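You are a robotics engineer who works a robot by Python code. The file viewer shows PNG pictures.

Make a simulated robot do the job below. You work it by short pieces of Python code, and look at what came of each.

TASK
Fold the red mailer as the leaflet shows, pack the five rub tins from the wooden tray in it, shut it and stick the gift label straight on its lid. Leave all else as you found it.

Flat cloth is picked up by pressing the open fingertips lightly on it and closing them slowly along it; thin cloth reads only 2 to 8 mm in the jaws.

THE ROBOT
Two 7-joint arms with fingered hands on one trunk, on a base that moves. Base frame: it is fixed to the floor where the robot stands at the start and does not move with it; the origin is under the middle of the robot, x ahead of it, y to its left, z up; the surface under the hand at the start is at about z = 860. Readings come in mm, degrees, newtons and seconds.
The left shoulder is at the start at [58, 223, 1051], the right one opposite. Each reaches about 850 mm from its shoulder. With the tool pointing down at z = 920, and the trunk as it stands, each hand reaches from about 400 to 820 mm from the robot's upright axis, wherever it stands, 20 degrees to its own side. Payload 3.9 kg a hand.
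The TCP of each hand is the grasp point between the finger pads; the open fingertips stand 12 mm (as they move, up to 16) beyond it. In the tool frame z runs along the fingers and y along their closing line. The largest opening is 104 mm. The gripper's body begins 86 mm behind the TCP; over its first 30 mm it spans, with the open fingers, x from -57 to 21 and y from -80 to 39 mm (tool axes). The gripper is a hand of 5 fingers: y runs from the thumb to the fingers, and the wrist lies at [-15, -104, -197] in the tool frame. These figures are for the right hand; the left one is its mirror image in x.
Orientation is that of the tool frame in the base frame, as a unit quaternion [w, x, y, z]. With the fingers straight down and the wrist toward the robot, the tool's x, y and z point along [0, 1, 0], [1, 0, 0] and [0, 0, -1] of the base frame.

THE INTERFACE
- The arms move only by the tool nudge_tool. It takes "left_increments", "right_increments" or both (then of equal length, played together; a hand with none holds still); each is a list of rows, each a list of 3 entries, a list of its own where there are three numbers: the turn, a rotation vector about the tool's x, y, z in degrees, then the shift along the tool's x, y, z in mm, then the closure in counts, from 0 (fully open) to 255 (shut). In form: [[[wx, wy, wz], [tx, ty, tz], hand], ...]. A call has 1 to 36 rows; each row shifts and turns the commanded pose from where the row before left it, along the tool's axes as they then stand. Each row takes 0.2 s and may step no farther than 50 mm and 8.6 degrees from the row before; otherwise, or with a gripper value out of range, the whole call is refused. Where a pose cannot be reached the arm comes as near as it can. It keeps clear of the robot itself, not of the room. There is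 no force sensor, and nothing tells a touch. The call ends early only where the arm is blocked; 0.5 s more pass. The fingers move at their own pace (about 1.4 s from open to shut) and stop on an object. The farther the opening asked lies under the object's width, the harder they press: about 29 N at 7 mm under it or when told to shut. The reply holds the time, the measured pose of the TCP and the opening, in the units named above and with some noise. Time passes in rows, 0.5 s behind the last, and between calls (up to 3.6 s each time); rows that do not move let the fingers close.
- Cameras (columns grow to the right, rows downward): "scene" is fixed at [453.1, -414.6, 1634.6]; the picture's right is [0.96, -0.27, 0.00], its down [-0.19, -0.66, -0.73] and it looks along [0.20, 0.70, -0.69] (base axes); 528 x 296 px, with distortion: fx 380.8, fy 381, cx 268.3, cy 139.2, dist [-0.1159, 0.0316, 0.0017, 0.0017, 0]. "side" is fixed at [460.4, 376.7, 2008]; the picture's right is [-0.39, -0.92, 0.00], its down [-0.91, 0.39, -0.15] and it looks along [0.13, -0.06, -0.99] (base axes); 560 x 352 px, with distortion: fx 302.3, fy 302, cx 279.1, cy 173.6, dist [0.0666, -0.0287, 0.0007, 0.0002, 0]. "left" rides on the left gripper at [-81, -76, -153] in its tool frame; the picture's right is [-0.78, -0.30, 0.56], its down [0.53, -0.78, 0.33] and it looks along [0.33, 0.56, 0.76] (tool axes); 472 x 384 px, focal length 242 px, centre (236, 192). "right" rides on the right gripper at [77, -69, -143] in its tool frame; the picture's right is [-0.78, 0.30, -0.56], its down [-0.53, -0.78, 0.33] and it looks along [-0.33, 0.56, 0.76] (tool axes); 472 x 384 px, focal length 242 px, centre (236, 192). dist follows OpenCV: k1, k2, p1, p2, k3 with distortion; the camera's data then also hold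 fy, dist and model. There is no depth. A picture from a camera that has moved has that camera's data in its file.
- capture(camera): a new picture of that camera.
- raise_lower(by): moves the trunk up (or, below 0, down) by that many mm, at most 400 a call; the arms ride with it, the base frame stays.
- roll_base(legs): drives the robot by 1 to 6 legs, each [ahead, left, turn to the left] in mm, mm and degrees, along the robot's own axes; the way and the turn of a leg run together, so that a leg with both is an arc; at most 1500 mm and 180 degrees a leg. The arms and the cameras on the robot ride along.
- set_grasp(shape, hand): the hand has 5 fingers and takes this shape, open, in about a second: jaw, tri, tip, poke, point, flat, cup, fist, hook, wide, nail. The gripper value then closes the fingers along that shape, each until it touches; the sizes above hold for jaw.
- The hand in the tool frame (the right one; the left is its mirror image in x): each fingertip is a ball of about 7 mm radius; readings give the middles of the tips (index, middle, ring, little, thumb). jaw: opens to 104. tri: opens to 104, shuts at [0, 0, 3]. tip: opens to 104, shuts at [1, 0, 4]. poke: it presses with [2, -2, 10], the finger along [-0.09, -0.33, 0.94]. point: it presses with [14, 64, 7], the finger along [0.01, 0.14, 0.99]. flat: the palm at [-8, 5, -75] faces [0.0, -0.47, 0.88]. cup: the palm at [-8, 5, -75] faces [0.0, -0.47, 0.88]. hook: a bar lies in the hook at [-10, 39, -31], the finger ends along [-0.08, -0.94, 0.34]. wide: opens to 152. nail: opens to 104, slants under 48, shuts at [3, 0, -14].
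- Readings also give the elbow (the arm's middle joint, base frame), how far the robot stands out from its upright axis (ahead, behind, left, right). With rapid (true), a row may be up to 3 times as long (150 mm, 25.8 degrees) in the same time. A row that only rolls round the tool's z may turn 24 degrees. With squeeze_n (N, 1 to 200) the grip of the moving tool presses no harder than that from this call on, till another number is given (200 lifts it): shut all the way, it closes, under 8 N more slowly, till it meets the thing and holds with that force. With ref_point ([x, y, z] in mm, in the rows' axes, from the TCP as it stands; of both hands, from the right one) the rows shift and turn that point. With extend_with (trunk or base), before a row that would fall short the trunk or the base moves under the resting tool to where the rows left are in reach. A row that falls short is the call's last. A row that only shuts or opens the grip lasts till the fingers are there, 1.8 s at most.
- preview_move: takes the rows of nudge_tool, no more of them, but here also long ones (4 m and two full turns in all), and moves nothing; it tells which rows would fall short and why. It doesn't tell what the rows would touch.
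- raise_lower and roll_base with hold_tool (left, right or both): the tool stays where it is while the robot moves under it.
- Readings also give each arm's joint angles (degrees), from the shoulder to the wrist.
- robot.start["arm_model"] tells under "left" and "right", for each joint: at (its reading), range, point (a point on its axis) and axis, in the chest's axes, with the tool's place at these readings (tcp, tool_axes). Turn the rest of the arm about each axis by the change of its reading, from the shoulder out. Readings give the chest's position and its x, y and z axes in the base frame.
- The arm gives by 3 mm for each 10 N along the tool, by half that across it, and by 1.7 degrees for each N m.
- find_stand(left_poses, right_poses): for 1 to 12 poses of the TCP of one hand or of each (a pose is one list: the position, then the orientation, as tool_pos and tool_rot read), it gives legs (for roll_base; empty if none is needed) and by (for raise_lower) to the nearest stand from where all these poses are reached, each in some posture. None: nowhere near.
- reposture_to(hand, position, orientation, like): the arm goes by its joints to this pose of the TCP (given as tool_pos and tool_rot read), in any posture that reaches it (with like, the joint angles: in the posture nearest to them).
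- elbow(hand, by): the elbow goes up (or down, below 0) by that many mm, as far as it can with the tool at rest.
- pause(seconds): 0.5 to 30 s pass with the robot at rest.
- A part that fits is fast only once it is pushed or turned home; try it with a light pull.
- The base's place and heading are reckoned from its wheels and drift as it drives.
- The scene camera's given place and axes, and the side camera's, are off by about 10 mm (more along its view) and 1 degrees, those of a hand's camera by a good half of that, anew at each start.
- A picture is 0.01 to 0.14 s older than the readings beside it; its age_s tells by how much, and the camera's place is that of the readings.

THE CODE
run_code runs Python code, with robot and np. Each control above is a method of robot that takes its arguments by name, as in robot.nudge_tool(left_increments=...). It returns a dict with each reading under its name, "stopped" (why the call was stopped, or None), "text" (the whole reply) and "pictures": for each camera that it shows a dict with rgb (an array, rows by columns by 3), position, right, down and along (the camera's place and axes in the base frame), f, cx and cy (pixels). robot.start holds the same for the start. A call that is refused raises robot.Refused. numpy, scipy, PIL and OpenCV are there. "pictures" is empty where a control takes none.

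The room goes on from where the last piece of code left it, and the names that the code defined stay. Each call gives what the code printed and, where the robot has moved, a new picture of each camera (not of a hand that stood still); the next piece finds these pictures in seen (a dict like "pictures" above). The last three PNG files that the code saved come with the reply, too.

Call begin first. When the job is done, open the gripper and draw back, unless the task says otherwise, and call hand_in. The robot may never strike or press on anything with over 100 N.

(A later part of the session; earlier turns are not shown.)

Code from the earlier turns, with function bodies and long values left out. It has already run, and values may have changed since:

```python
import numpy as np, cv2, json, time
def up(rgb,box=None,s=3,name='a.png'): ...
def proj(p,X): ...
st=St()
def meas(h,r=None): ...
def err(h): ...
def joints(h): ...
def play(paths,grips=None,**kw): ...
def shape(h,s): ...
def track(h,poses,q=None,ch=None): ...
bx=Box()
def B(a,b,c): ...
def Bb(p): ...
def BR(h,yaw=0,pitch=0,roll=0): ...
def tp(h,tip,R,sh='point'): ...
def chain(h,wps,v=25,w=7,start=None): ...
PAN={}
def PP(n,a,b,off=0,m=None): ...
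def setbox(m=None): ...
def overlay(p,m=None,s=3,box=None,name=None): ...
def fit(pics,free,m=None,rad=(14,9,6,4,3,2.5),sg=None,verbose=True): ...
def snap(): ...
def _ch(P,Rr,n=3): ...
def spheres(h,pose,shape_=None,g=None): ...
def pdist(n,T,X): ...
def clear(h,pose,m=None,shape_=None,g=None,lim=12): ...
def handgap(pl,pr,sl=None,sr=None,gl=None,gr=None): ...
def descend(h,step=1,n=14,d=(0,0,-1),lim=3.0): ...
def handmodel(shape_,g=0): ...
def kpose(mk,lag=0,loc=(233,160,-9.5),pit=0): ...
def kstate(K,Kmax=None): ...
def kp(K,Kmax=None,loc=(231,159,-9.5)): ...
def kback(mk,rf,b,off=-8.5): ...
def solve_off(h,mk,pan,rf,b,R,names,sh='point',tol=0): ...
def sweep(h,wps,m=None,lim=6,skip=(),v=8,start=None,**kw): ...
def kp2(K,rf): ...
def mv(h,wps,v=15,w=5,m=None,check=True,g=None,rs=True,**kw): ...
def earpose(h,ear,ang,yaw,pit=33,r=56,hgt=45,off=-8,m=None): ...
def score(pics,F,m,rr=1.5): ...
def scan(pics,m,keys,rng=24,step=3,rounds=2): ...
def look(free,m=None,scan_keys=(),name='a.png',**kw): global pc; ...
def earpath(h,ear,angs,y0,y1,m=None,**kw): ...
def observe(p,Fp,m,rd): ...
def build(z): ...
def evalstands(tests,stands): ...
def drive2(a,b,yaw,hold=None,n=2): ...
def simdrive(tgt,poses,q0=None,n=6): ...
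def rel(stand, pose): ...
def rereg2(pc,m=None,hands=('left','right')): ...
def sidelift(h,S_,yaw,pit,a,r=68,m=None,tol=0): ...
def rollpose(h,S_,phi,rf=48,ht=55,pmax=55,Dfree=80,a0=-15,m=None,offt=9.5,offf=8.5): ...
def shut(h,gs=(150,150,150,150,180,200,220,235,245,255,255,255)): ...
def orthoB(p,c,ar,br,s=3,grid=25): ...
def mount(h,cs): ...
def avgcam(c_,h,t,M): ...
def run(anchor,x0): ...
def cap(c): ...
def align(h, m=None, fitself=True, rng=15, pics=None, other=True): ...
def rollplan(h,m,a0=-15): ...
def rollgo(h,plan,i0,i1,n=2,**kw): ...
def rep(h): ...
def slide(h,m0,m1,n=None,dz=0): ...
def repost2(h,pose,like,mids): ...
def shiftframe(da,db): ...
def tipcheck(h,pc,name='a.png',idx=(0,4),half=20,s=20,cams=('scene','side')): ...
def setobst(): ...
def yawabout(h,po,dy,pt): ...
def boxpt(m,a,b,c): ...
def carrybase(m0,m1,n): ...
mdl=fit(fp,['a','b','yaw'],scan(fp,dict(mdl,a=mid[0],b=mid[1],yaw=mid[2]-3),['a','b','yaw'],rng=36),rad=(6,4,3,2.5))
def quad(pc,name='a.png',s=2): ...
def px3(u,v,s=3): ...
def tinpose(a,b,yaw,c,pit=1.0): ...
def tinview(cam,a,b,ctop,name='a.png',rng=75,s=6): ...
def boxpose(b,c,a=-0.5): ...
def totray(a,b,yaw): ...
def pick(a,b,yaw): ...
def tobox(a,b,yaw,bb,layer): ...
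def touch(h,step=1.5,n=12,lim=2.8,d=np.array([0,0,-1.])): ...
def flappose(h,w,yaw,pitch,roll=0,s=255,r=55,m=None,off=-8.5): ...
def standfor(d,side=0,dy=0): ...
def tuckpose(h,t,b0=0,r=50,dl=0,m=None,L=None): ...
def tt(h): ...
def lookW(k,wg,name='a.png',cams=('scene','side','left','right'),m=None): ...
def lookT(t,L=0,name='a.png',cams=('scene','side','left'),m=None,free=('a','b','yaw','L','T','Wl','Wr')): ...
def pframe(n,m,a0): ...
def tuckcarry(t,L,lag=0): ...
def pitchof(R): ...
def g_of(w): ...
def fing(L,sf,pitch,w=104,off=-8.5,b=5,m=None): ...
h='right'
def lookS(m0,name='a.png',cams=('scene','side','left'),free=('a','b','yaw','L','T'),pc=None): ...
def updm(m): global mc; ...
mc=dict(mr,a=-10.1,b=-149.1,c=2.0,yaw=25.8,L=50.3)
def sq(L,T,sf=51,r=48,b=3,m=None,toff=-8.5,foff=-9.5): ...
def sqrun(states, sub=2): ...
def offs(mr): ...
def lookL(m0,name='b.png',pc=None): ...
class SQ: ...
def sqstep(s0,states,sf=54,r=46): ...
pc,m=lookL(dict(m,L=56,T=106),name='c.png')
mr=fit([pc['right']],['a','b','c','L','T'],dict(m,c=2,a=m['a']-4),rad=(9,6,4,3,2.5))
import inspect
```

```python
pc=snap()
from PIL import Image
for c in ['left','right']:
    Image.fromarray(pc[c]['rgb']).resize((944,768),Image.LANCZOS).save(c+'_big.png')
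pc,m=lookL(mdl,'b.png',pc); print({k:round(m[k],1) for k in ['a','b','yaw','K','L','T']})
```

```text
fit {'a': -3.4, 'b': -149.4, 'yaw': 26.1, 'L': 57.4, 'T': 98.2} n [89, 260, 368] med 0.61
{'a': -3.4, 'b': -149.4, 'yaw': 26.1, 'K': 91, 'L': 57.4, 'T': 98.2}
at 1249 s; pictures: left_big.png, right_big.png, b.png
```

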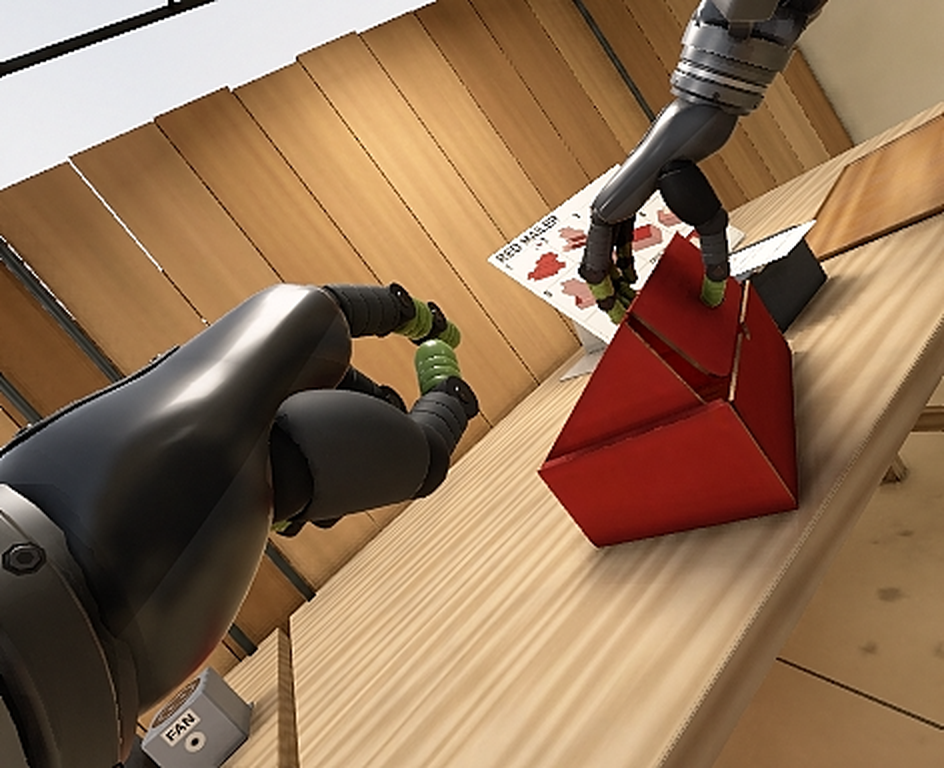

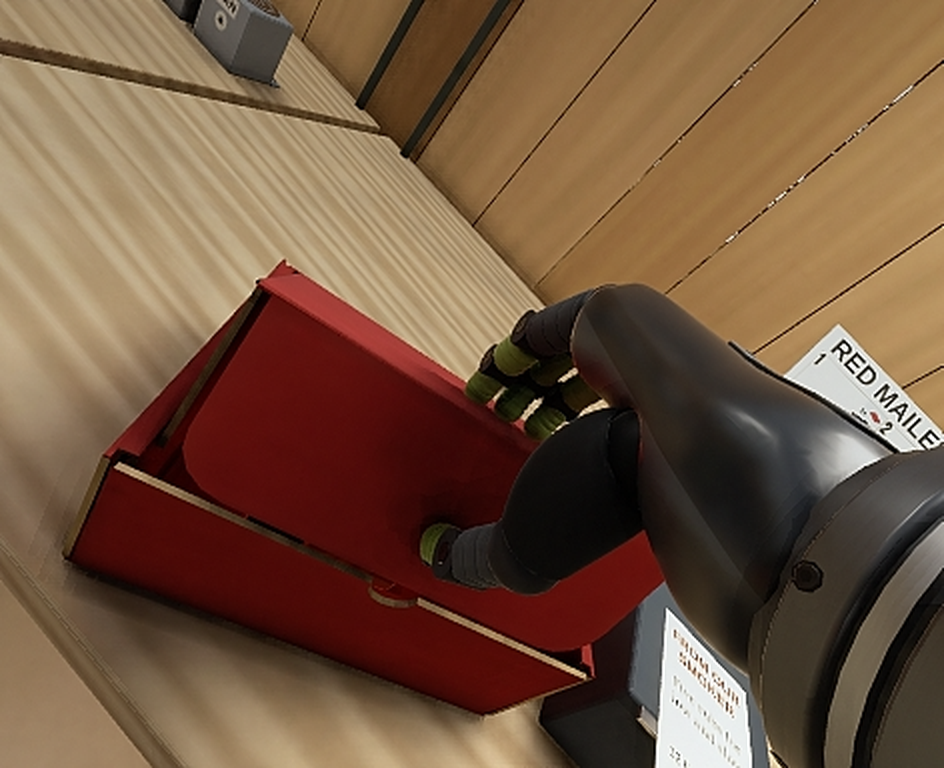

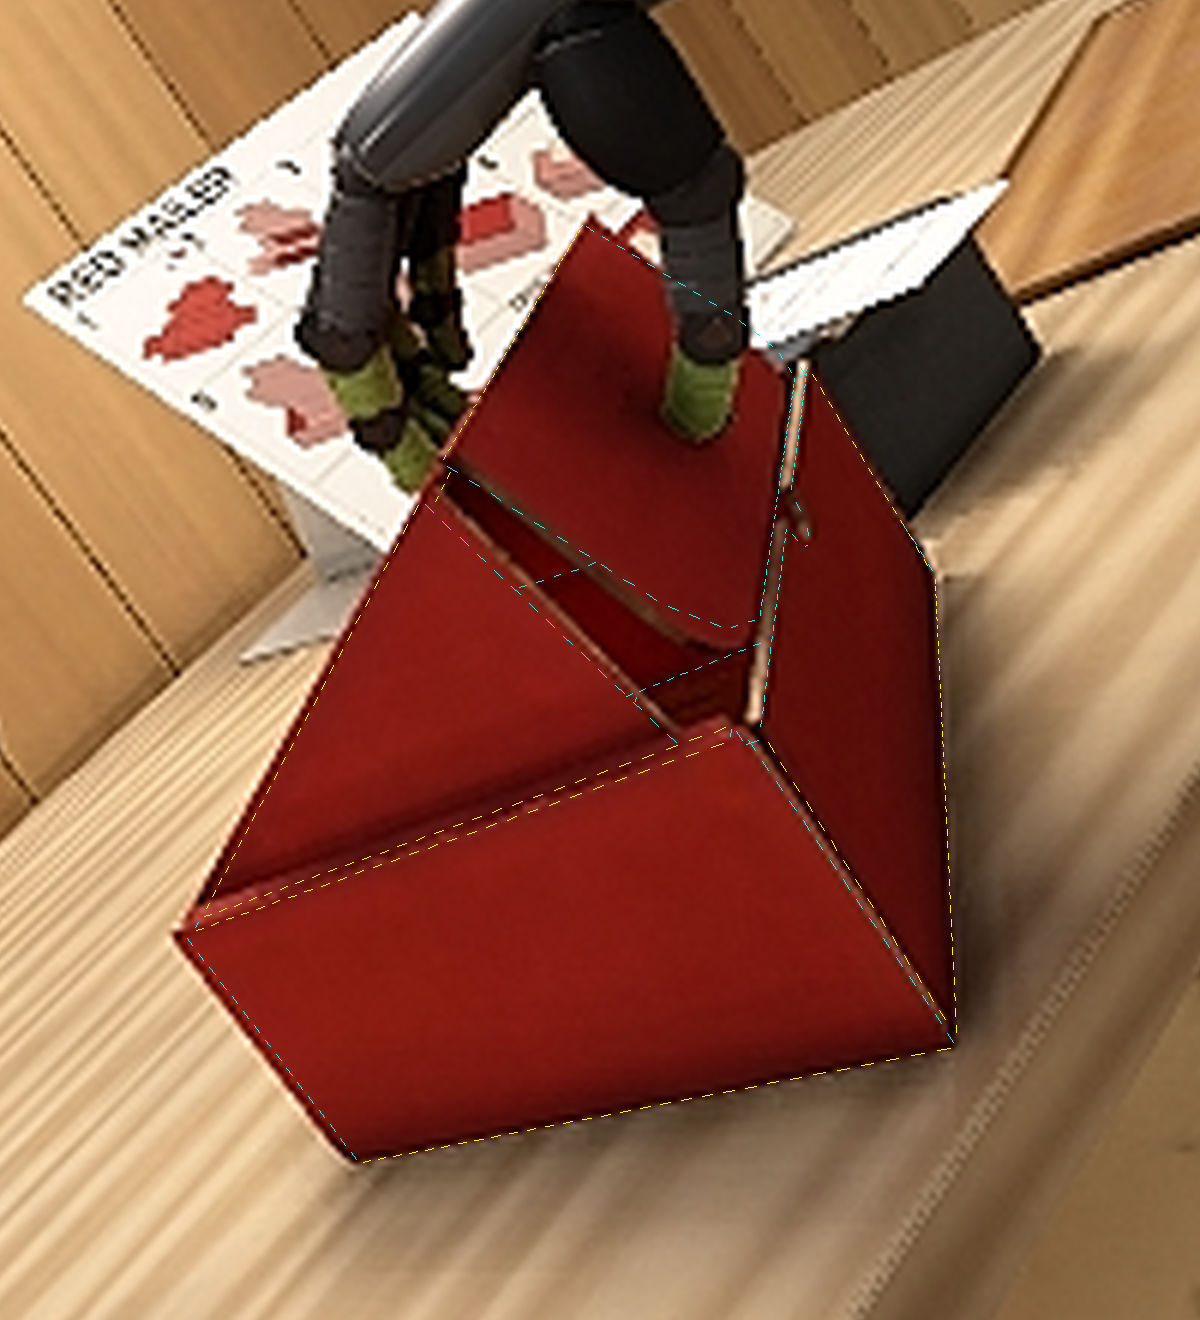

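```python
setbox()
print('cam',Bb(pc['left']['position']), 'rcam',Bb(pc['right']['position']))
print('left pose',Bb(meas('left')[0]), joints('left').round())
up(pc['right']['rgb'],(30,200,310,360),4,'z.png')
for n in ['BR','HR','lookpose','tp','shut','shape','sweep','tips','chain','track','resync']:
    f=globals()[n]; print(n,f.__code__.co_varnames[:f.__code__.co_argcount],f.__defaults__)
```

```text
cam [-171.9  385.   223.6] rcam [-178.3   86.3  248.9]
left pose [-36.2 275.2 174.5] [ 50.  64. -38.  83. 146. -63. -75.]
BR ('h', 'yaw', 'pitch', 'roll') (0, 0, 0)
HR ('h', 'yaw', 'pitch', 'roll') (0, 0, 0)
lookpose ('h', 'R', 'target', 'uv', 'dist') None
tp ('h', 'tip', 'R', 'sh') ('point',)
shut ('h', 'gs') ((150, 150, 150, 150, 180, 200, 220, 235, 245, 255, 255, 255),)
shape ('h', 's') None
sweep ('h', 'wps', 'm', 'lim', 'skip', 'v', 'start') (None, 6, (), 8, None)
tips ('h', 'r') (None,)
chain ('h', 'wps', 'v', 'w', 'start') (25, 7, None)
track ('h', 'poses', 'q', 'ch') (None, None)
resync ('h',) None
at 1249 s; pictures: z.png
```

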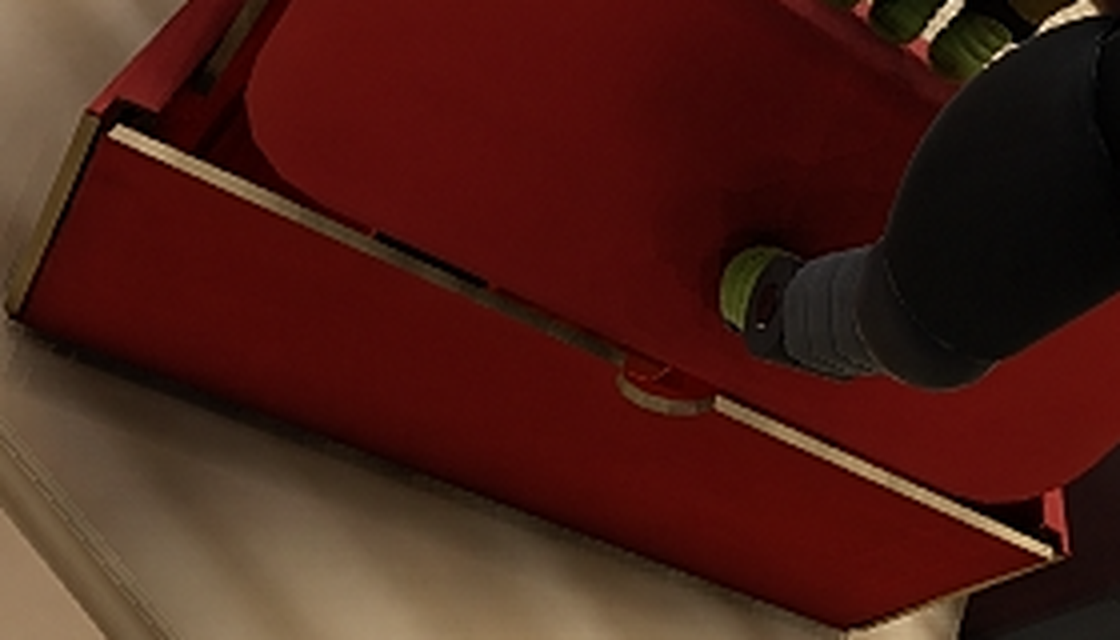

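```python
h='left'
for yaw,pit,pos in [(88,45,(22,190,125)),(88,45,(22,160,110)),(80,45,(45,190,125)),(88,35,(22,190,125))]:
    R=BR('left',yaw,pit); p=B(*pos); cam=p+R@np.array([-81,-76,-153.])
    P_=chain('left',[(p,R)],v=15,w=5); wst,mm,q=track('left',P_)
    print(yaw,pit,pos,'cam',Bb(cam).round(),'ik',round(wst,1),mm,np.round(q),'clear',clear('left',(p,R),lim=40), handgap((p,R),st.cmd['right']))
```

```text
88 45 (22, 190, 125) cam [-65. 349. 179.] ik 0.0 18.135103548507857 [ 60.  27. -21.  46. 116. -97. -81.] clear {} 119.3
88 45 (22, 160, 110) cam [-65. 319. 164.] ik 0.0 21.46931927990252 [ 58.  25. -20.  50. 114. -94. -80.] clear {'L': (24.9, 9), 'Wl': (24.9, 9)} 90.0
80 45 (45, 190, 125) cam [-63. 335. 179.] ik 0.0 24.94893547121592 [ 58.  26. -16.  50. 111. -90. -77.] clear {} 127.7
88 35 (22, 190, 125) cam [-64. 337. 207.] ik 0.0 21.07803076041216 [ 63.  30. -29.  51. 114. -94. -77.] clear {} 112.4
at 1249 s; pictures: none, as the robot has not moved
```

```python
R=BR('left',88,45)
mv('left',[(B(0,250,165),BR('left',80,45)),(B(15,175,115),R)],v=15,w=4)
pc=snap(); print(Bb(pc['left']['position']))
uv=proj(pc['left'],B(-72,0,85)); print(uv)
u,v_=int(uv[0]),int(uv[1]); up(pc['left']['rgb'],(max(u-80,0),max(v_-80,0),min(u+80,472),min(v_+80,384)),7,'z.png')
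```

```text
left err [ 0.6 -0.  -1.3] [-0.1 -0.2  0. ] j [ 63.  36. -46.  52. 138. -85. -86.]
[-71.9 325.9 162.9]
[325.5 157.7]
at 1251 s; pictures: scene, left, side, z.png
```

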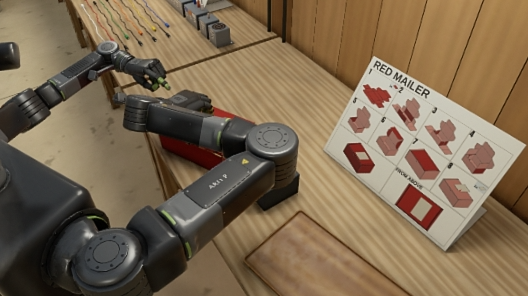

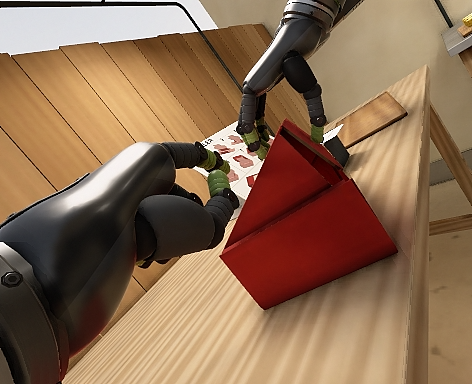

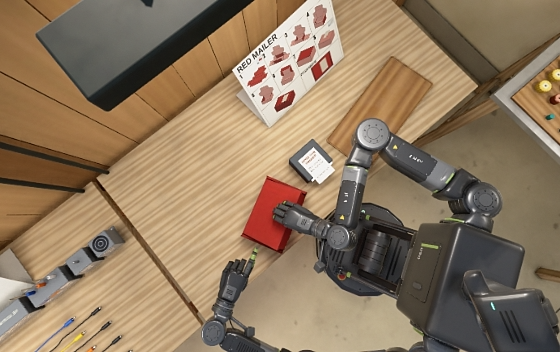

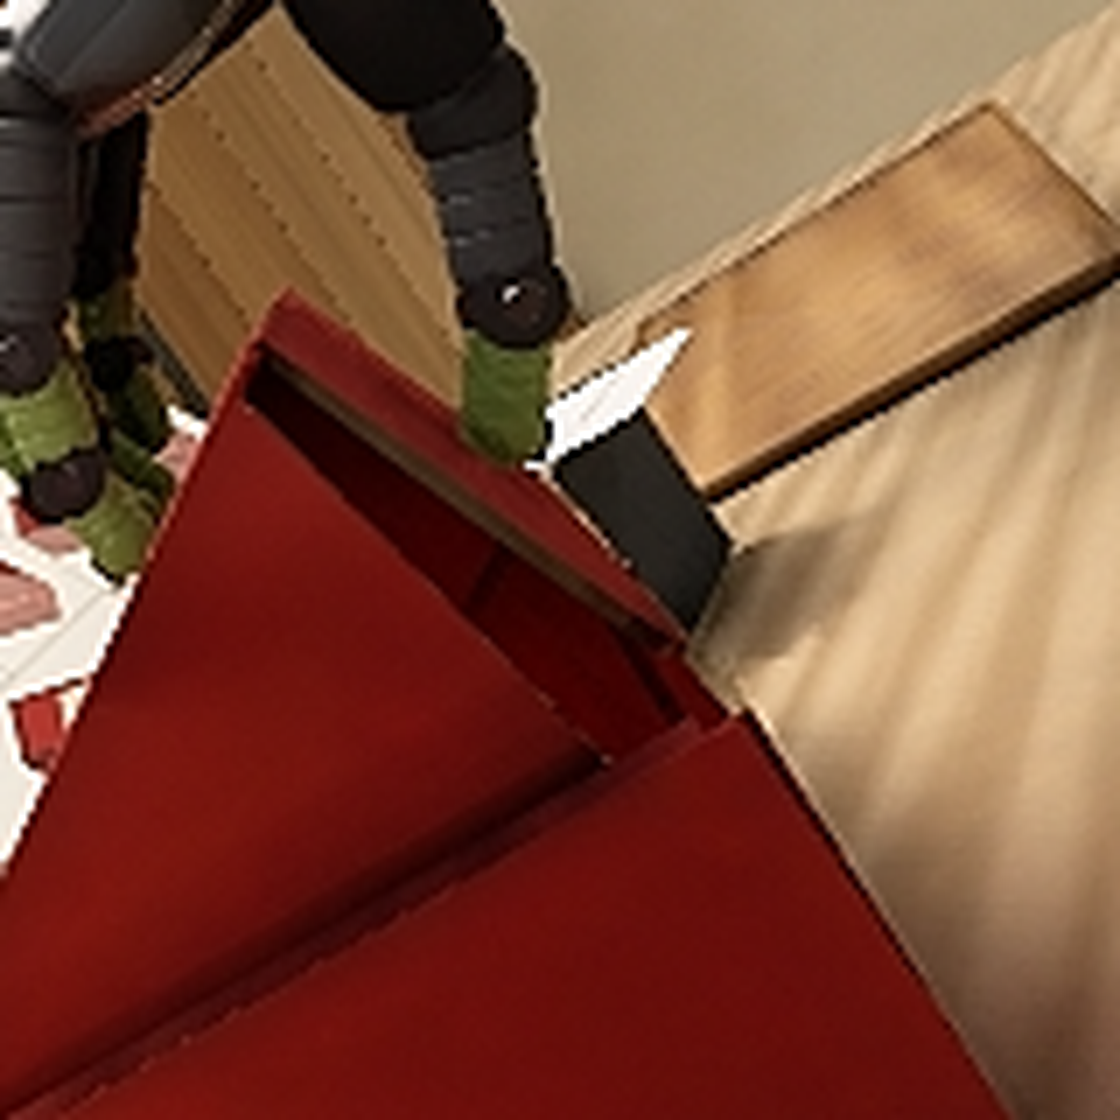

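```python
print(tt('left'))
m=fit([pc[c] for c in ('left',)],['a','b','yaw','L','T'],dict(mdl),rad=(6,4,3,2.5))
overlay(pc['left'],m,s=5,box=(200,100,420,330),name='b.png')
mL=dict(m)
res=[]
for yaw in (70,80,90):
  for pit in (15,30,45):
    for roll in (0,-20,20):
      for b in (30,60):
        R=BR('left',yaw,pit,roll); po=tp('left',B(84,b,60),R)
        po=po if isinstance(po,tuple) else (po,R)
        P_=chain('left',[(po[0]+[0,0,40],R),po],v=20,w=6); wst,mm,q=track('left',P_)
        if wst<1: print(yaw,pit,roll,b,'ik',round(mm,1),np.round(q),'clear',clear('left',po,lim=10), handgap(po,st.cmd['right']), 'cam',Bb(po[0]+R@np.array([-81,-76,-153.])).round())
```

```text
[[-14.   61.5  -0.7]
 [  9.9  -7.1 -57.4]
 [ 25.8  -9.6 -62.9]
 [ 37.  -10.5 -67.3]
 [-17.3  31.  -26.6]]
fit {'a': -6.1, 'b': -153.5, 'yaw': 25.6, 'L': 58.1, 'T': 101.9} n [253] med 0.44
70 15 0 30 ik 30.5 [ 64.  23. -45.  60.  91. -68. -54.] clear {'K': (-3.5, 49), 'L': (-7.2, 44), 'Kel': (-1.2, 16), 'Sl': (-3.5, 44), 'Rl': (-5.8, 44), 'Il': (-5.8, 44), 'Wl': (-7.8, 44)} 85.1 cam [-38. 170. 172.]
70 15 0 60 ik 29.8 [ 63.  25. -43.  59.  92. -70. -57.] clear {'K': (-3.5, 49), 'L': (-3.8, 49), 'Kel': (-8.9, 47), 'Sl': (-8.6, 47), 'Rl': (-4.5, 47), 'Il': (-7.4, 48), 'Wl': (-7.8, 48)} 102.9 cam [-38. 200. 172.]
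70 15 -20 30 ik 31.5 [ 56.  30. -46.  82.  73. -53. -46.] clear {'K': (-7.8, 5), 'L': (-9.7, 5), 'Kel': (-1.5, 16), 'Sl': (-2.4, 43), 'Rl': (-6.1, 16), 'Il': (-6.1, 16), 'Wl': (-9.5, 44)} 61.6 cam [-81. 146. 141.]
70 15 -20 60 ik 31.0 [ 55.  32. -43.  82.  76. -55. -50.] clear {'K': (-7.8, 5), 'L': (-9.7, 5), 'Kel': (-6.9, 47), 'Sl': (-9.1, 46), 'Rl': (-2.1, 47), 'Il': (-9.2, 47), 'Wl': (-7.1, 48)} 85.4 cam [-81. 176. 141.]
70 30 0 30 ik 30.0 [ 53.  19. -28.  58.  94. -67. -68.] clear {'K': (-5.5, 4), 'L': (-5.5, 4), 'Kel': (-11.0, 44), 'Sl': (-10.1, 44), 'Rl': (2.5, 43), 'Il': (-7.4, 44), 'Wl': (-6.2, 45)} 91.5 cam [-46. 192. 123.]
70 30 0 60 ik 30.3 [ 54.  21. -27.  56.  96. -70. -71.] clear {'K': (-5.5, 4), 'L': (-5.5, 4), 'Kel': (-6.6, 47), 'Sl': (-9.1, 47), 'Rl': (4.9, 3), 'Il': (-8.8, 48), 'Wl': (-2.7, 49)} 108.5 cam [-46. 222. 123.]
70 30 -20 30 ik 32.3 [ 43.  25. -29.  81.  81. -49. -62.] clear {'K': (-9.2, 13), 'L': (-10.1, 3), 'Kel': (-8.9, 16), 'Sl': (-11.1, 43), 'Rl': (-1.4, 42), 'Il': (-9.4, 44), 'Wl': (-10.4, 44)} 73.5 cam [-86. 160.  95.]
70 30 -20 60 ik 31.7 [ 42.  26. -26.  79.  83. -52. -66.] clear {'K': (-8.2, 6), 'L': (-10.1, 3), 'Kel': (-8.6, 47), 'Sl': (-8.0, 46), 'Rl': (-2.5, 13), 'Il': (-7.7, 47), 'Wl': (-5.7, 48)} 95.7 cam [-86. 190.  95.]
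70 45 0 30 ik 28.7 [ 48.  12. -14.  50.  99. -71. -84.] clear {'K': (-9.6, 4), 'L': (-10.3, 2), 'Kel': (-11.4, 44), 'Sl': (-8.8, 44), 'Rl': (-1.4, 55), 'Il': (-8.7, 44), 'Wl': (-5.2, 1)} 97.9 cam [-50. 201.  70.]
70 45 0 60 ik 28.7 [ 49.  14. -12.  47. 100. -74. -86.] clear {'K': (-9.6, 4), 'L': (-9.4, 3), 'Kel': (-7.9, 47), 'Sl': (-9.4, 47), 'Rl': (-7.0, 2), 'Il': (-9.3, 48), 'Wl': (-7.6, 3)} 112.8 cam [-50. 231.  70.]
70 45 -20 30 ik 32.1 [ 34.  15. -14.  74.  92. -50. -83.] clear {'K': (-10.3, 13), 'L': (-8.5, 11), 'Kel': (-9.9, 43), 'Sl': (-12.3, 43), 'Rl': (-5.8, 55), 'Il': (-7.9, 16), 'Wl': (-10.7, 11)} 84.7 cam [-87. 163.  47.]
70 45 -20 60 ik 32.6 [ 34.  16. -10.  73.  93. -54. -85.] clear {'K': (-9.2, 6), 'L': (-1.3, 3), 'Kel': (-8.1, 46), 'Sl': (-10.1, 46), 'Rl': (-8.8, 2), 'Il': (-9.5, 47), 'Wl': (-8.3, 2)} 103.7 cam [-87. 193.  47.]
80 15 0 30 ik 28.2 [ 70.  17. -45.  42.  96. -77. -71.] clear {'K': (-9.3, 48), 'L': (-10.7, 45), 'Kel': (-2.6, 44), 'Sl': (-5.4, 44), 'Rl': (-5.8, 44), 'Il': (-5.1, 45), 'Wl': (-8.7, 45)} 90.8 cam [-12. 190. 172.]
80 15 0 60 ik 27.5 [ 70.  19. -44.  40.  97. -79. -74.] clear {'K': (-9.3, 48), 'L': (-6.1, 49), 'Kel': (-6.2, 48), 'Sl': (-8.5, 47), 'Rl': (-4.7, 48), 'Il': (-7.6, 48), 'Wl': (-4.4, 49)} 106.3 cam [-12. 220. 172.]
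80 15 -20 30 ik 30.4 [ 59.  26. -43.  72.  84. -60. -65.] clear {'K': (-8.7, 5), 'L': (-8.9, 5), 'Kel': (-2.9, 44), 'Sl': (-5.1, 44), 'Rl': (-8.3, 44), 'Il': (-8.2, 44), 'Wl': (-7.9, 44)} 71.7 cam [-58. 173. 141.]
80 15 -20 60 ik 29.9 [ 58.  28. -40.  71.  86. -62. -68.] clear {'K': (-8.7, 5), 'L': (-8.9, 5), 'Kel': (-8.5, 47), 'Sl': (-8.9, 47), 'Rl': (-2.2, 48), 'Il': (-7.5, 48), 'Wl': (-7.6, 48)} 93.3 cam [-58. 203. 141.]
80 30 0 30 ik 27.1 [ 64.  14. -29.  36.  98. -79. -84.] clear {'K': (-8.8, 49), 'L': (-2.3, 4), 'Kel': (-7.4, 44), 'Sl': (-9.8, 44), 'Rl': (3.6, 44), 'Il': (-8.1, 45), 'Wl': (0.7, 45)} 97.0 cam [-16. 212. 123.]
80 30 0 60 ik 26.7 [ 65.  15. -28.  32.  99. -82. -86.] clear {'K': (-8.8, 49), 'L': (-2.3, 4), 'Kel': (-9.0, 48), 'Sl': (-6.6, 48), 'Rl': (5.6, 3), 'Il': (-5.8, 48), 'Wl': (1.7, 49)} 111.7 cam [-16. 242. 123.]
80 30 -20 30 ik 30.2 [ 48.  21. -26.  68.  90. -60. -78.] clear {'K': (-8.8, 5), 'L': (-9.7, 4), 'Kel': (-11.4, 44), 'Sl': (-9.6, 44), 'Rl': (2.0, 18), 'Il': (-7.8, 44), 'Wl': (-4.5, 45)} 83.0 cam [-61. 188.  95.]
80 30 -20 60 ik 30.5 [ 48.  22. -24.  66.  92. -63. -81.] clear {'K': (-8.8, 5), 'L': (-9.7, 4), 'Kel': (-6.7, 47), 'Sl': (-9.2, 47), 'Rl': (3.7, 2), 'Il': (-9.2, 48), 'Wl': (-5.6, 2)} 102.2 cam [-61. 218.  95.]
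80 45 0 30 ik 9.3 [  67.    7.  -11.   11.   96.  -86. -104.] clear {'K': (-8.7, 49), 'L': (-5.8, 3), 'Kel': (-8.5, 44), 'Sl': (-11.1, 44), 'Rl': (-0.6, 1), 'Il': (-6.2, 45), 'Wl': (-2.8, 1)} 102.8 cam [-18. 222.  70.]
80 45 -20 30 ik 29.9 [ 42.  13. -12.  59.  97. -64. -93.] clear {'K': (-8.1, 5), 'L': (-5.5, 11), 'Kel': (-10.4, 44), 'Sl': (-7.7, 44), 'Rl': (-5.3, 11), 'Il': (-9.7, 44), 'Wl': (-7.8, 0)} 92.4 cam [-61. 191.  47.]
80 45 -20 60 ik 30.1 [ 43.  14.  -9.  57.  98. -68. -95.] clear {'K': (-8.1, 5), 'L': (-4.3, 3), 'Kel': (-8.5, 47), 'Sl': (-8.7, 47), 'Rl': (-9.2, 2), 'Il': (-8.6, 48), 'Wl': (-5.1, 3)} 109.2 cam [-61. 221.  47.]
90 15 -20 30 ik 29.0 [ 63.  21. -42.  58.  92. -69. -81.] clear {'K': (-8.5, 46), 'L': (-8.0, 45), 'Kel': (-4.9, 44), 'Sl': (-7.8, 44), 'Rl': (-8.3, 44), 'Il': (-6.3, 44), 'Wl': (-9.2, 45)} 80.0 cam [-31. 196. 141.]
90 15 -20 60 ik 28.4 [ 63.  24. -40.  57.  93. -71. -84.] clear {'K': (-7.6, 48), 'L': (-7.4, 5), 'Kel': (-6.6, 48), 'Sl': (-8.0, 47), 'Rl': (-2.4, 48), 'Il': (-8.5, 48), 'Wl': (-4.5, 49)} 99.3 cam [-31. 226. 141.]
90 30 -20 30 ik 28.1 [ 56.  17. -26.  51.  96. -72. -93.] clear {'K': (-8.3, 46), 'L': (-8.4, 4), 'Kel': (-7.5, 44), 'Sl': (-10.0, 44), 'Rl': (5.8, 44), 'Il': (-8.0, 45), 'Wl': (1.9, 45)} 90.4 cam [-31. 211.  95.]
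90 30 -20 60 ik 28.0 [ 57.  18. -25.  48.  97. -74. -95.] clear {'K': (-7.7, 5), 'L': (-8.4, 4), 'Kel': (-8.9, 48), 'Sl': (-6.4, 48), 'Rl': (3.3, 2), 'Il': (-6.3, 48), 'Wl': (-1.0, 2)} 107.4 cam [-31. 241.  95.]
90 45 -20 30 ik 27.7 [  54.   10.  -12.   38.  100.  -77. -105.] clear {'K': (-9.5, 4), 'L': (-10.6, 1), 'Kel': (-9.2, 44), 'Sl': (-11.6, 44), 'Rl': (-2.1, 55), 'Il': (-5.9, 44), 'Wl': (-6.5, 1)} 98.1 cam [-31. 214.  47.]
90 45 -20 60 ik 27.2 [  55.   12.  -10.   34.  100.  -81. -107.] clear {'K': (-9.5, 4), 'L': (-7.5, 3), 'Kel': (-7.9, 48), 'Sl': (-8.3, 2), 'Rl': (-8.3, 2), 'Il': (-7.1, 48), 'Wl': (-8.0, 3)} 112.6 cam [-31. 244.  47.]
at 1251 s; pictures: b.png
```

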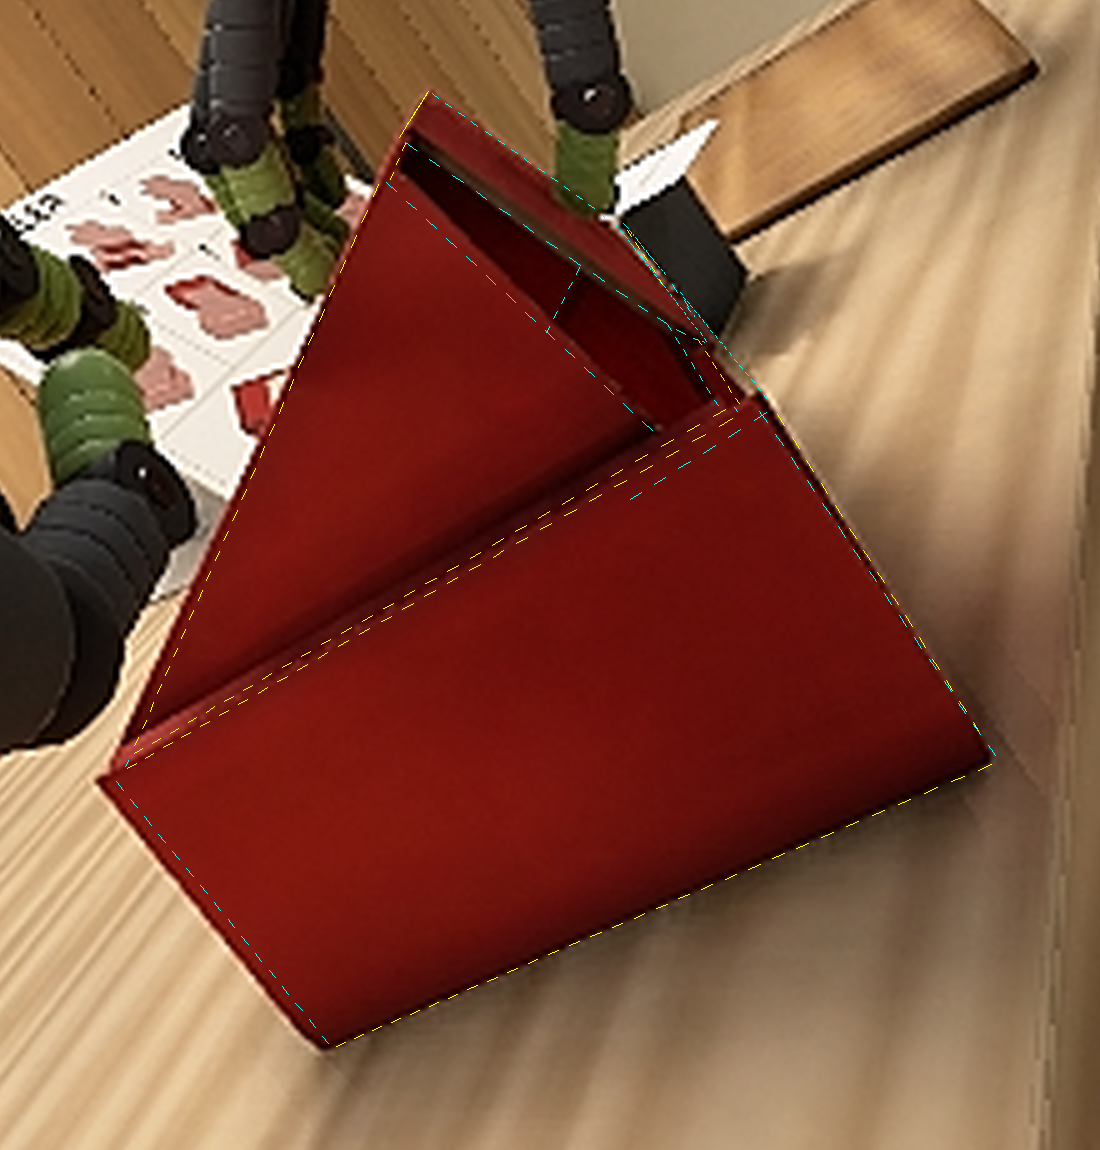

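```python
mdl.update(L=58,T=101)
for yaw in (70,80,88):
  for pit in (10,20,30,45):
    for roll in (0,-10,10):
      for b in (50,):
        R=BR('left',yaw,pit,roll); po=(B(92,b,62),R)
        P_=chain('left',[(po[0]+[0,0,60],R),po],v=20,w=6); wst,mm,q=track('left',P_)
        if wst<1:
            cl=clear('left',po,shape_='jaw',g=255,lim=12)
            print(yaw,pit,roll,b,'ik',round(mm,1),np.round(q),cl, handgap(po,st.cmd['right'],'jaw','jaw',255,114), 'cam',Bb(po[0]+R@np.array([-81,-76,-153.])).round())
```

```text
70 10 0 50 ik 29.6 [ 72.  17. -52.  54.  89. -68. -50.] {'K': (1.4, 5), 'L': (1.4, 5)} 75.1 cam [-19. 118. 199.]
70 10 -10 50 ik 30.8 [ 69.  21. -54.  67.  81. -60. -44.] {'K': (-2.4, 5), 'L': (-2.4, 5)} 62.7 cam [-42. 106. 183.]
70 10 10 50 ik 28.5 [ 76.  10. -49.  35.  94. -77. -56.] {'K': (5.4, 5), 'L': (5.4, 5)} 94.4 cam [  7. 129. 211.]
70 20 0 50 ik 29.4 [ 65.  18. -42.  57.  91. -66. -55.] {'K': (-1.8, 5), 'L': (-1.8, 5), 'Rl': (9.3, 3), 'Il': (9.3, 3), 'Wl': (6.7, 3)} 82.1 cam [-26. 139. 180.]
70 20 -10 50 ik 30.7 [ 61.  22. -44.  69.  83. -57. -51.] {'K': (-6.4, 5), 'L': (-6.4, 5), 'Rl': (10.2, 3), 'Il': (10.2, 3), 'Wl': (4.5, 3)} 67.8 cam [-48. 125. 164.]
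70 20 10 50 ik 28.1 [ 70.  12. -40.  39.  96. -75. -61.] {'K': (2.8, 5), 'L': (2.8, 5), 'Rl': (10.5, 3), 'Il': (10.5, 3), 'Wl': (9.3, 3)} 94.3 cam [ -2. 152. 191.]
70 30 0 50 ik 29.1 [ 58.  16. -32.  57.  93. -66. -63.] {'K': (-6.0, 4), 'L': (-6.0, 4), 'Kel': (3.6, 3), 'Sl': (3.2, 3), 'Rl': (-0.8, 3), 'Il': (-0.8, 3), 'Wl': (-2.9, 3)} 83.3 cam [-33. 156. 157.]
70 30 -10 50 ik 30.5 [ 53.  20. -33.  70.  87. -56. -59.] {'K': (-8.2, 5), 'L': (-10.0, 4), 'Kel': (5.9, 3), 'Sl': (5.7, 3), 'Rl': (0.7, 3), 'Il': (0.7, 3), 'Wl': (-4.8, 3)} 69.0 cam [-54. 140. 142.]
70 30 10 50 ik 27.7 [ 65.  12. -31.  40.  97. -75. -68.] {'K': (-0.6, 4), 'L': (-0.6, 4), 'Kel': (4.0, 3), 'Sl': (2.6, 3), 'Rl': (1.6, 3), 'Il': (1.6, 3), 'Wl': (0.9, 3)} 94.5 cam [ -9. 171. 167.]
70 45 0 50 ik 28.6 [ 51.  12. -17.  54.  98. -68. -77.] {'K': (-10.7, 3), 'L': (-7.7, 3), 'Kel': (-7.6, 3), 'Sl': (-9.3, 2), 'Rl': (-9.3, 2), 'Il': (-11.2, 3), 'Wl': (-9.0, 3)} 87.3 cam [-39. 174. 116.]
70 45 -10 50 ik 30.1 [ 44.  14. -18.  67.  94. -57. -75.] {'K': (-9.3, 5), 'L': (-6.4, 2), 'Kel': (-5.8, 2), 'Sl': (-8.8, 2), 'Rl': (-10.2, 2), 'Il': (-9.4, 2), 'Wl': (-11.3, 3)} 74.8 cam [-59. 155. 105.]
70 45 10 50 ik 27.0 [ 60.   9. -16.  35. 100. -79. -81.] {'K': (-5.8, 3), 'L': (-3.1, 3), 'Kel': (-5.4, 3), 'Sl': (-6.9, 2), 'Rl': (-4.9, 2), 'Il': (-3.8, 3), 'Wl': (-2.3, 3)} 96.9 cam [-16. 192. 125.]
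80 10 0 50 ik 28.1 [ 75.  12. -52.  41.  94. -75. -65.] {'K': (3.7, 16), 'L': (4.0, 15)} 80.4 cam [ -5. 136. 199.]
80 10 -10 50 ik 29.3 [ 70.  18. -52.  58.  89. -67. -60.] {'K': (0.2, 5), 'L': (0.2, 5)} 66.1 cam [-30. 129. 183.]
80 20 0 50 ik 27.8 [ 70.  13. -42.  42.  96. -75. -70.] {'K': (2.6, 5), 'L': (2.6, 5), 'Rl': (10.7, 3), 'Il': (10.7, 3), 'Wl': (9.5, 3)} 82.4 cam [ -9. 158. 180.]
80 20 -10 50 ik 29.0 [ 64.  18. -42.  59.  91. -66. -66.] {'K': (-2.4, 5), 'L': (-2.4, 5), 'Sl': (11.9, 3), 'Rl': (8.2, 3), 'Il': (8.2, 3), 'Wl': (5.3, 3)} 68.3 cam [-33. 148. 164.]
80 30 0 50 ik 27.5 [ 65.  12. -32.  41.  98. -76. -77.] {'K': (-0.2, 4), 'L': (-0.2, 4), 'Kel': (4.6, 3), 'Sl': (3.2, 3), 'Rl': (2.1, 3), 'Il': (2.1, 3), 'Wl': (1.3, 3)} 85.4 cam [-12. 176. 157.]
80 30 -10 50 ik 28.8 [ 58.  17. -32.  58.  94. -66. -73.] {'K': (-6.4, 4), 'L': (-6.4, 4), 'Kel': (2.7, 3), 'Sl': (2.4, 3), 'Rl': (-1.7, 3), 'Il': (-1.7, 3), 'Wl': (-3.7, 3)} 72.6 cam [-36. 164. 142.]
80 45 0 50 ik 26.6 [ 62.   9. -17.  33. 101. -81. -88.] {'K': (-4.7, 3), 'L': (-2.4, 3), 'Kel': (-4.4, 3), 'Sl': (-6.4, 2), 'Rl': (-4.4, 2), 'Il': (-2.8, 3), 'Wl': (-1.6, 3)} 91.8 cam [-16. 195. 116.]
80 45 -10 50 ik 28.4 [ 52.  12. -17.  53.  99. -70. -85.] {'K': (-11.6, 3), 'L': (-7.1, 3), 'Kel': (-8.1, 3), 'Sl': (-10.0, 2), 'Rl': (-10.0, 2), 'Il': (-11.1, 3), 'Wl': (-7.8, 3)} 81.7 cam [-39. 180. 105.]
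88 10 0 50 ik 23.9 [ 79.   6. -50.  26.  96. -83. -79.] {'K': (2.3, 16), 'L': (2.4, 15)} 78.6 cam [  8. 149. 199.]
88 10 -10 50 ik 28.0 [ 73.  15. -52.  50.  93. -72. -72.] {'K': (-1.3, 15), 'L': (-1.3, 15)} 64.5 cam [-18. 145. 183.]
88 20 0 50 ik 21.1 [ 77.   6. -40.  23.  97. -84. -84.] {'K': (2.2, 16), 'L': (2.7, 16)} 82.5 cam [  7. 171. 180.]
88 20 -10 50 ik 27.7 [ 67.  15. -42.  48.  96. -73. -77.] {'K': (-0.8, 15), 'L': (-0.8, 15), 'Sl': (11.2, 3), 'Rl': (8.8, 3), 'Il': (8.8, 3), 'Wl': (7.4, 3)} 69.3 cam [-18. 164. 164.]
88 30 0 50 ik 10.7 [ 77.   4. -28.  13.  95. -87. -94.] {'K': (2.1, 16), 'L': (2.4, 16), 'Kel': (8.7, 3), 'Sl': (7.0, 3), 'Rl': (7.5, 3), 'Il': (7.5, 3), 'Wl': (6.8, 3)} 87.3 cam [  6. 189. 157.]
88 30 -10 50 ik 27.4 [ 63.  13. -32.  45.  98. -75. -84.] {'K': (-1.7, 4), 'L': (-1.7, 4), 'Kel': (3.1, 3), 'Sl': (1.9, 3), 'Rl': (0.4, 3), 'Il': (0.4, 3), 'Wl': (-0.4, 3)} 75.9 cam [-19. 180. 142.]
88 45 -10 50 ik 26.7 [ 60.   9. -17.  37. 101. -80. -94.] {'K': (-5.6, 3), 'L': (-2.9, 3), 'Kel': (-5.3, 3), 'Sl': (-7.9, 2), 'Rl': (-6.2, 2), 'Il': (-3.7, 3), 'Wl': (-2.0, 3)} 86.4 cam [-20. 197. 105.]
at 1251 s; pictures: none, as the robot has not moved
```

```python
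mv('left',[(B(45,240,150),BR('left',83,35))],v=15,w=4)
shape('left','jaw'); shut('left')
R=BR('left',83,15)
wps=[(B(112,150,135),BR('left',83,22)),(B(108,42,110),R),(B(103,42,62),R)]
print(sweep('left',wps,lim=10)); print([handgap(w_,st.cmd['right'],'jaw','jaw',255,114) for w_ in wps])
P_=chain('left',wps,v=15,w=4); print(track('left',P_))
```

```text
left err [ 1.9 -0.4  0.8] [-0.2 -0.1 -0.2] j [ 75.  36. -49.  40. 130. -91. -83.]
left jaw [[-6.0, 58.3, 2.5], [10.3, 55.0, 3.6], [26.6, 48.6, 1.8], [42.2, 46.7, -14.4], [-2.3, -53.5, 3.5]] 95.4
[[-6.2, 3.0, 2.6], [9.1, 4.0, 2.9], [27.4, 4.1, -0.3], [42.9, 5.6, -11.9], [1.1, 4.3, -0.7]] 0.1
{}
[159.6, 97.2, 89.4]
(np.float64(34.62310861154733), 2.0, array([ 84.5,  -2. , -22.3,   4. ,  74.1, -81.5, -88.6]))
at 1260 s; pictures: scene, left, side
```

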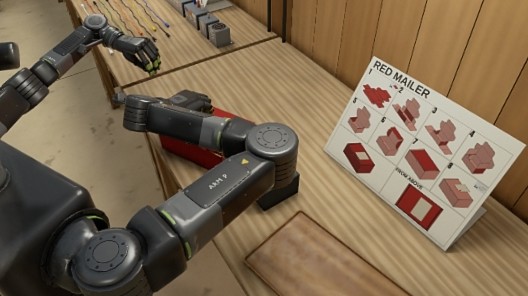

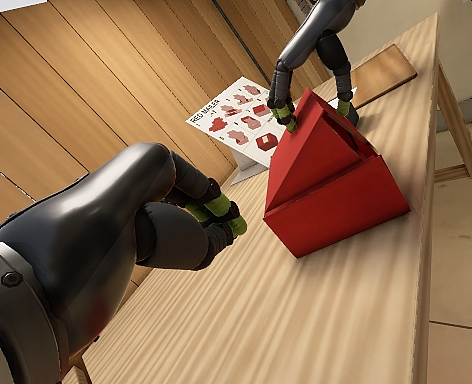

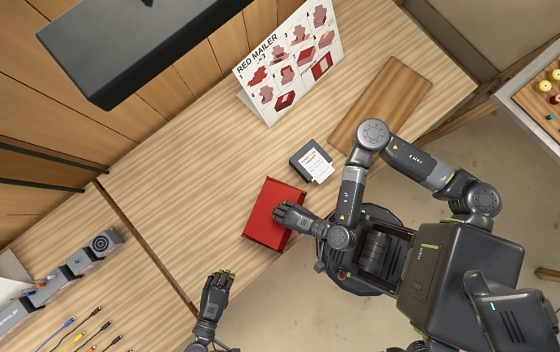

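```python
for yaw,pit,rol in [(75,10,0),(72,10,3),(70,8,5),(72,5,0)]:
    R=BR('left',yaw,pit,rol)
    wps=[(B(80,180,135),BR('left',yaw,22)),(B(102,110,110),R),(B(104,45,90),R),(B(101,42,60),R)]
    P_=chain('left',wps,v=15,w=4); print(yaw,pit,rol,track('left',P_),sweep('left',wps,lim=10),[handgap(w_,st.cmd['right'],'jaw','jaw',255,114) for w_ in wps], clear('left',(B(92,42,60),R),lim=8))
```

```text
75 10 0 (np.float64(0.015645850470887304), 24.515086469943483, array([ 74.3,  11.8, -51.3,  42.7,  91.5, -71.7, -59.4])) {} [166.0, 119.7, 86.6, 80.3] {'K': (2.1, 5), 'L': (2.1, 5)}
72 10 3 (np.float64(0.01661685398931907), 25.297426642211732, array([ 74.6,  11.2, -50.8,  41. ,  91.5, -72.1, -56.8])) {} [166.0, 122.1, 86.6, 79.5] {'K': (2.4, 5), 'L': (2.4, 5)}
70 8 5 (np.float64(0.01728318888627412), 25.816509901041016, array([ 76. ,  10.2, -52.1,  38.7,  91.2, -72.9, -54.3])) {} [166.0, 123.3, 84.2, 75.8] {'K': (3.1, 5), 'L': (3.1, 5)}
72 5 0 (np.float64(0.01661685398931907), 25.297426642211732, array([ 76.4,  11.8, -56.3,  44.1,  89.5, -70.7, -52.7])) {} [166.0, 119.1, 72.3, 64.1] {'K': (2.6, 5), 'L': (2.6, 5)}
at 1260 s; pictures: none, as the robot has not moved
```

```python
R=BR('left',75,10,0); RS=R
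wps=[(B(80,180,135),BR('left',75,22)),(B(104,110,110),R),(B(106,45,90),R),(B(104,42,60),R)]
mv('left',wps,v=14,w=4); rep('left')
pc=snap()
mL=fit([pc['left']],['a','b','yaw','L'],dict(mL),rad=(8,6,4,3,2.5))
overlay(pc['left'],mL,s=3,box=(100,60,472,384),name='b.png')
```

```text
left err [-2.5 -0.2 -0.5] [-0.1  0.  -0.2] j [ 80.  14. -67.  42. 107. -66. -61.]
left err [-1.9  1.6 -0.5] w 0.1 tips [[95.5, 37.4, 57.1], [113.8, 42.3, 57.7], [104.0, 39.2, 61.7]]
fit {'a': -2.3, 'b': -149.8, 'yaw': 26.2, 'L': 54.5} n [135] med 0.43
at 1265 s; pictures: scene, left, side, b.png
```

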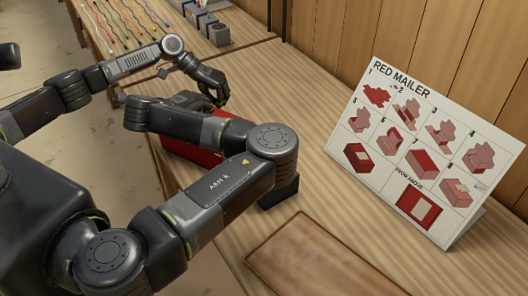

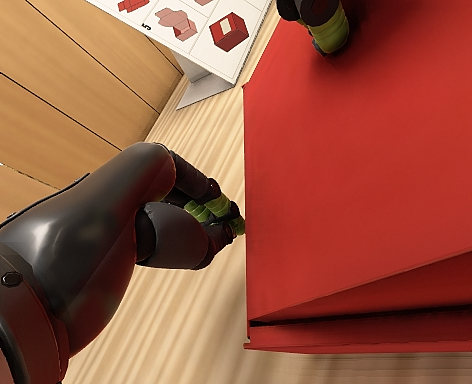

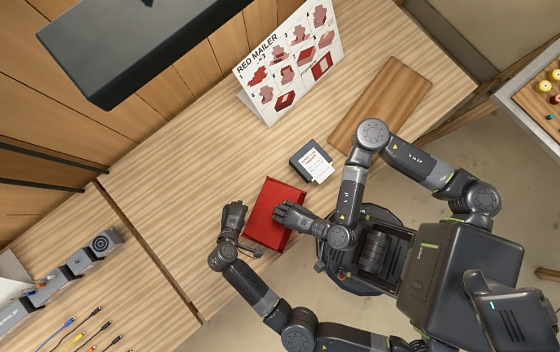

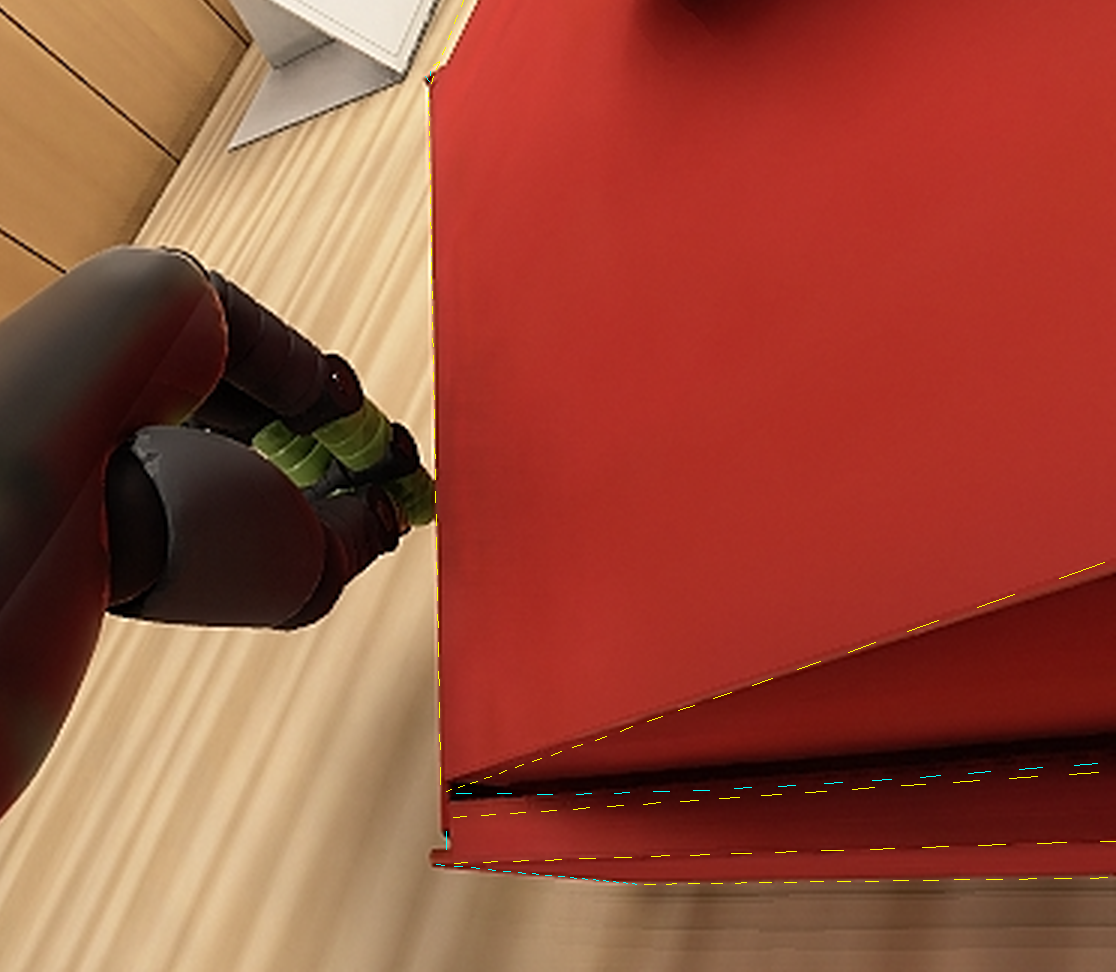

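```python
import cv2
def rshift(ref,img,box=(30,230,110,300)):
    x0,y0,x1,y1=box
    a=cv2.cvtColor(ref,cv2.COLOR_RGB2GRAY).astype(np.float32); b=cv2.cvtColor(img,cv2.COLOR_RGB2GRAY).astype(np.float32)
    Wm=np.array([[1,0,x0],[0,1,y0]],np.float32)
    try: _,Wm=cv2.findTransformECC(a[y0:y1,x0:x1],b,Wm,cv2.MOTION_TRANSLATION,(3,100,1e-5),None,3)
    except Exception as e: return None
    return (Wm[:,2]-[x0,y0]).round(2)
ref=cap('right')['rgb']
dA=bx.R@np.array([1.,0,0])
p,R=st.cmd['left']
for i in range(10):
    p=p-dA*(4 if i<2 else 2); play({'left':[(p,R)]})
    im=cap('right')['rgb']; s1=rshift(ref,im,(25,245,100,310)); s2=rshift(ref,im,(225,320,300,365))
    print(Bb(p).round(1),err('left')[0],s1,s2)
    if s1 is not None and np.linalg.norm(s1)>0.8: break
up(im,(30,200,310,360),4,'z.png')
```

```text
[100.  42.  60.] [-0.1  0.7  0.2] [ 0. -0.] [ 0.1 -0.1]
[96. 42. 60.] [-0.8 -0.4  0.1] [0.3 0.1] [ 0.1 -0. ]
[94. 42. 60.] [-0.2  0.7  1. ] [0.2 0. ] [ 0.1 -0.1]
[92. 42. 60.] [-0.7  0.  -0.4] [ 0.1 -0. ] [ 0.1 -0.1]
[90. 42. 60.] [-0.5  0.3  0.5] [ 0.1 -0. ] [ 0.1 -0.1]
[88. 42. 60.] [-2.8  0.4  0.8] [ 0.2 -0. ] [ 0.1 -0.1]
[86. 42. 60.] [-0.2 -0.9  0.2] [0.  0.1] [0.1 0. ]
[84. 42. 60.] [ 1.2  0.6 -0.3] [-0.5  1.3] [0.1 0.3]
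at 1270 s; pictures: scene, left, side, z.png
```

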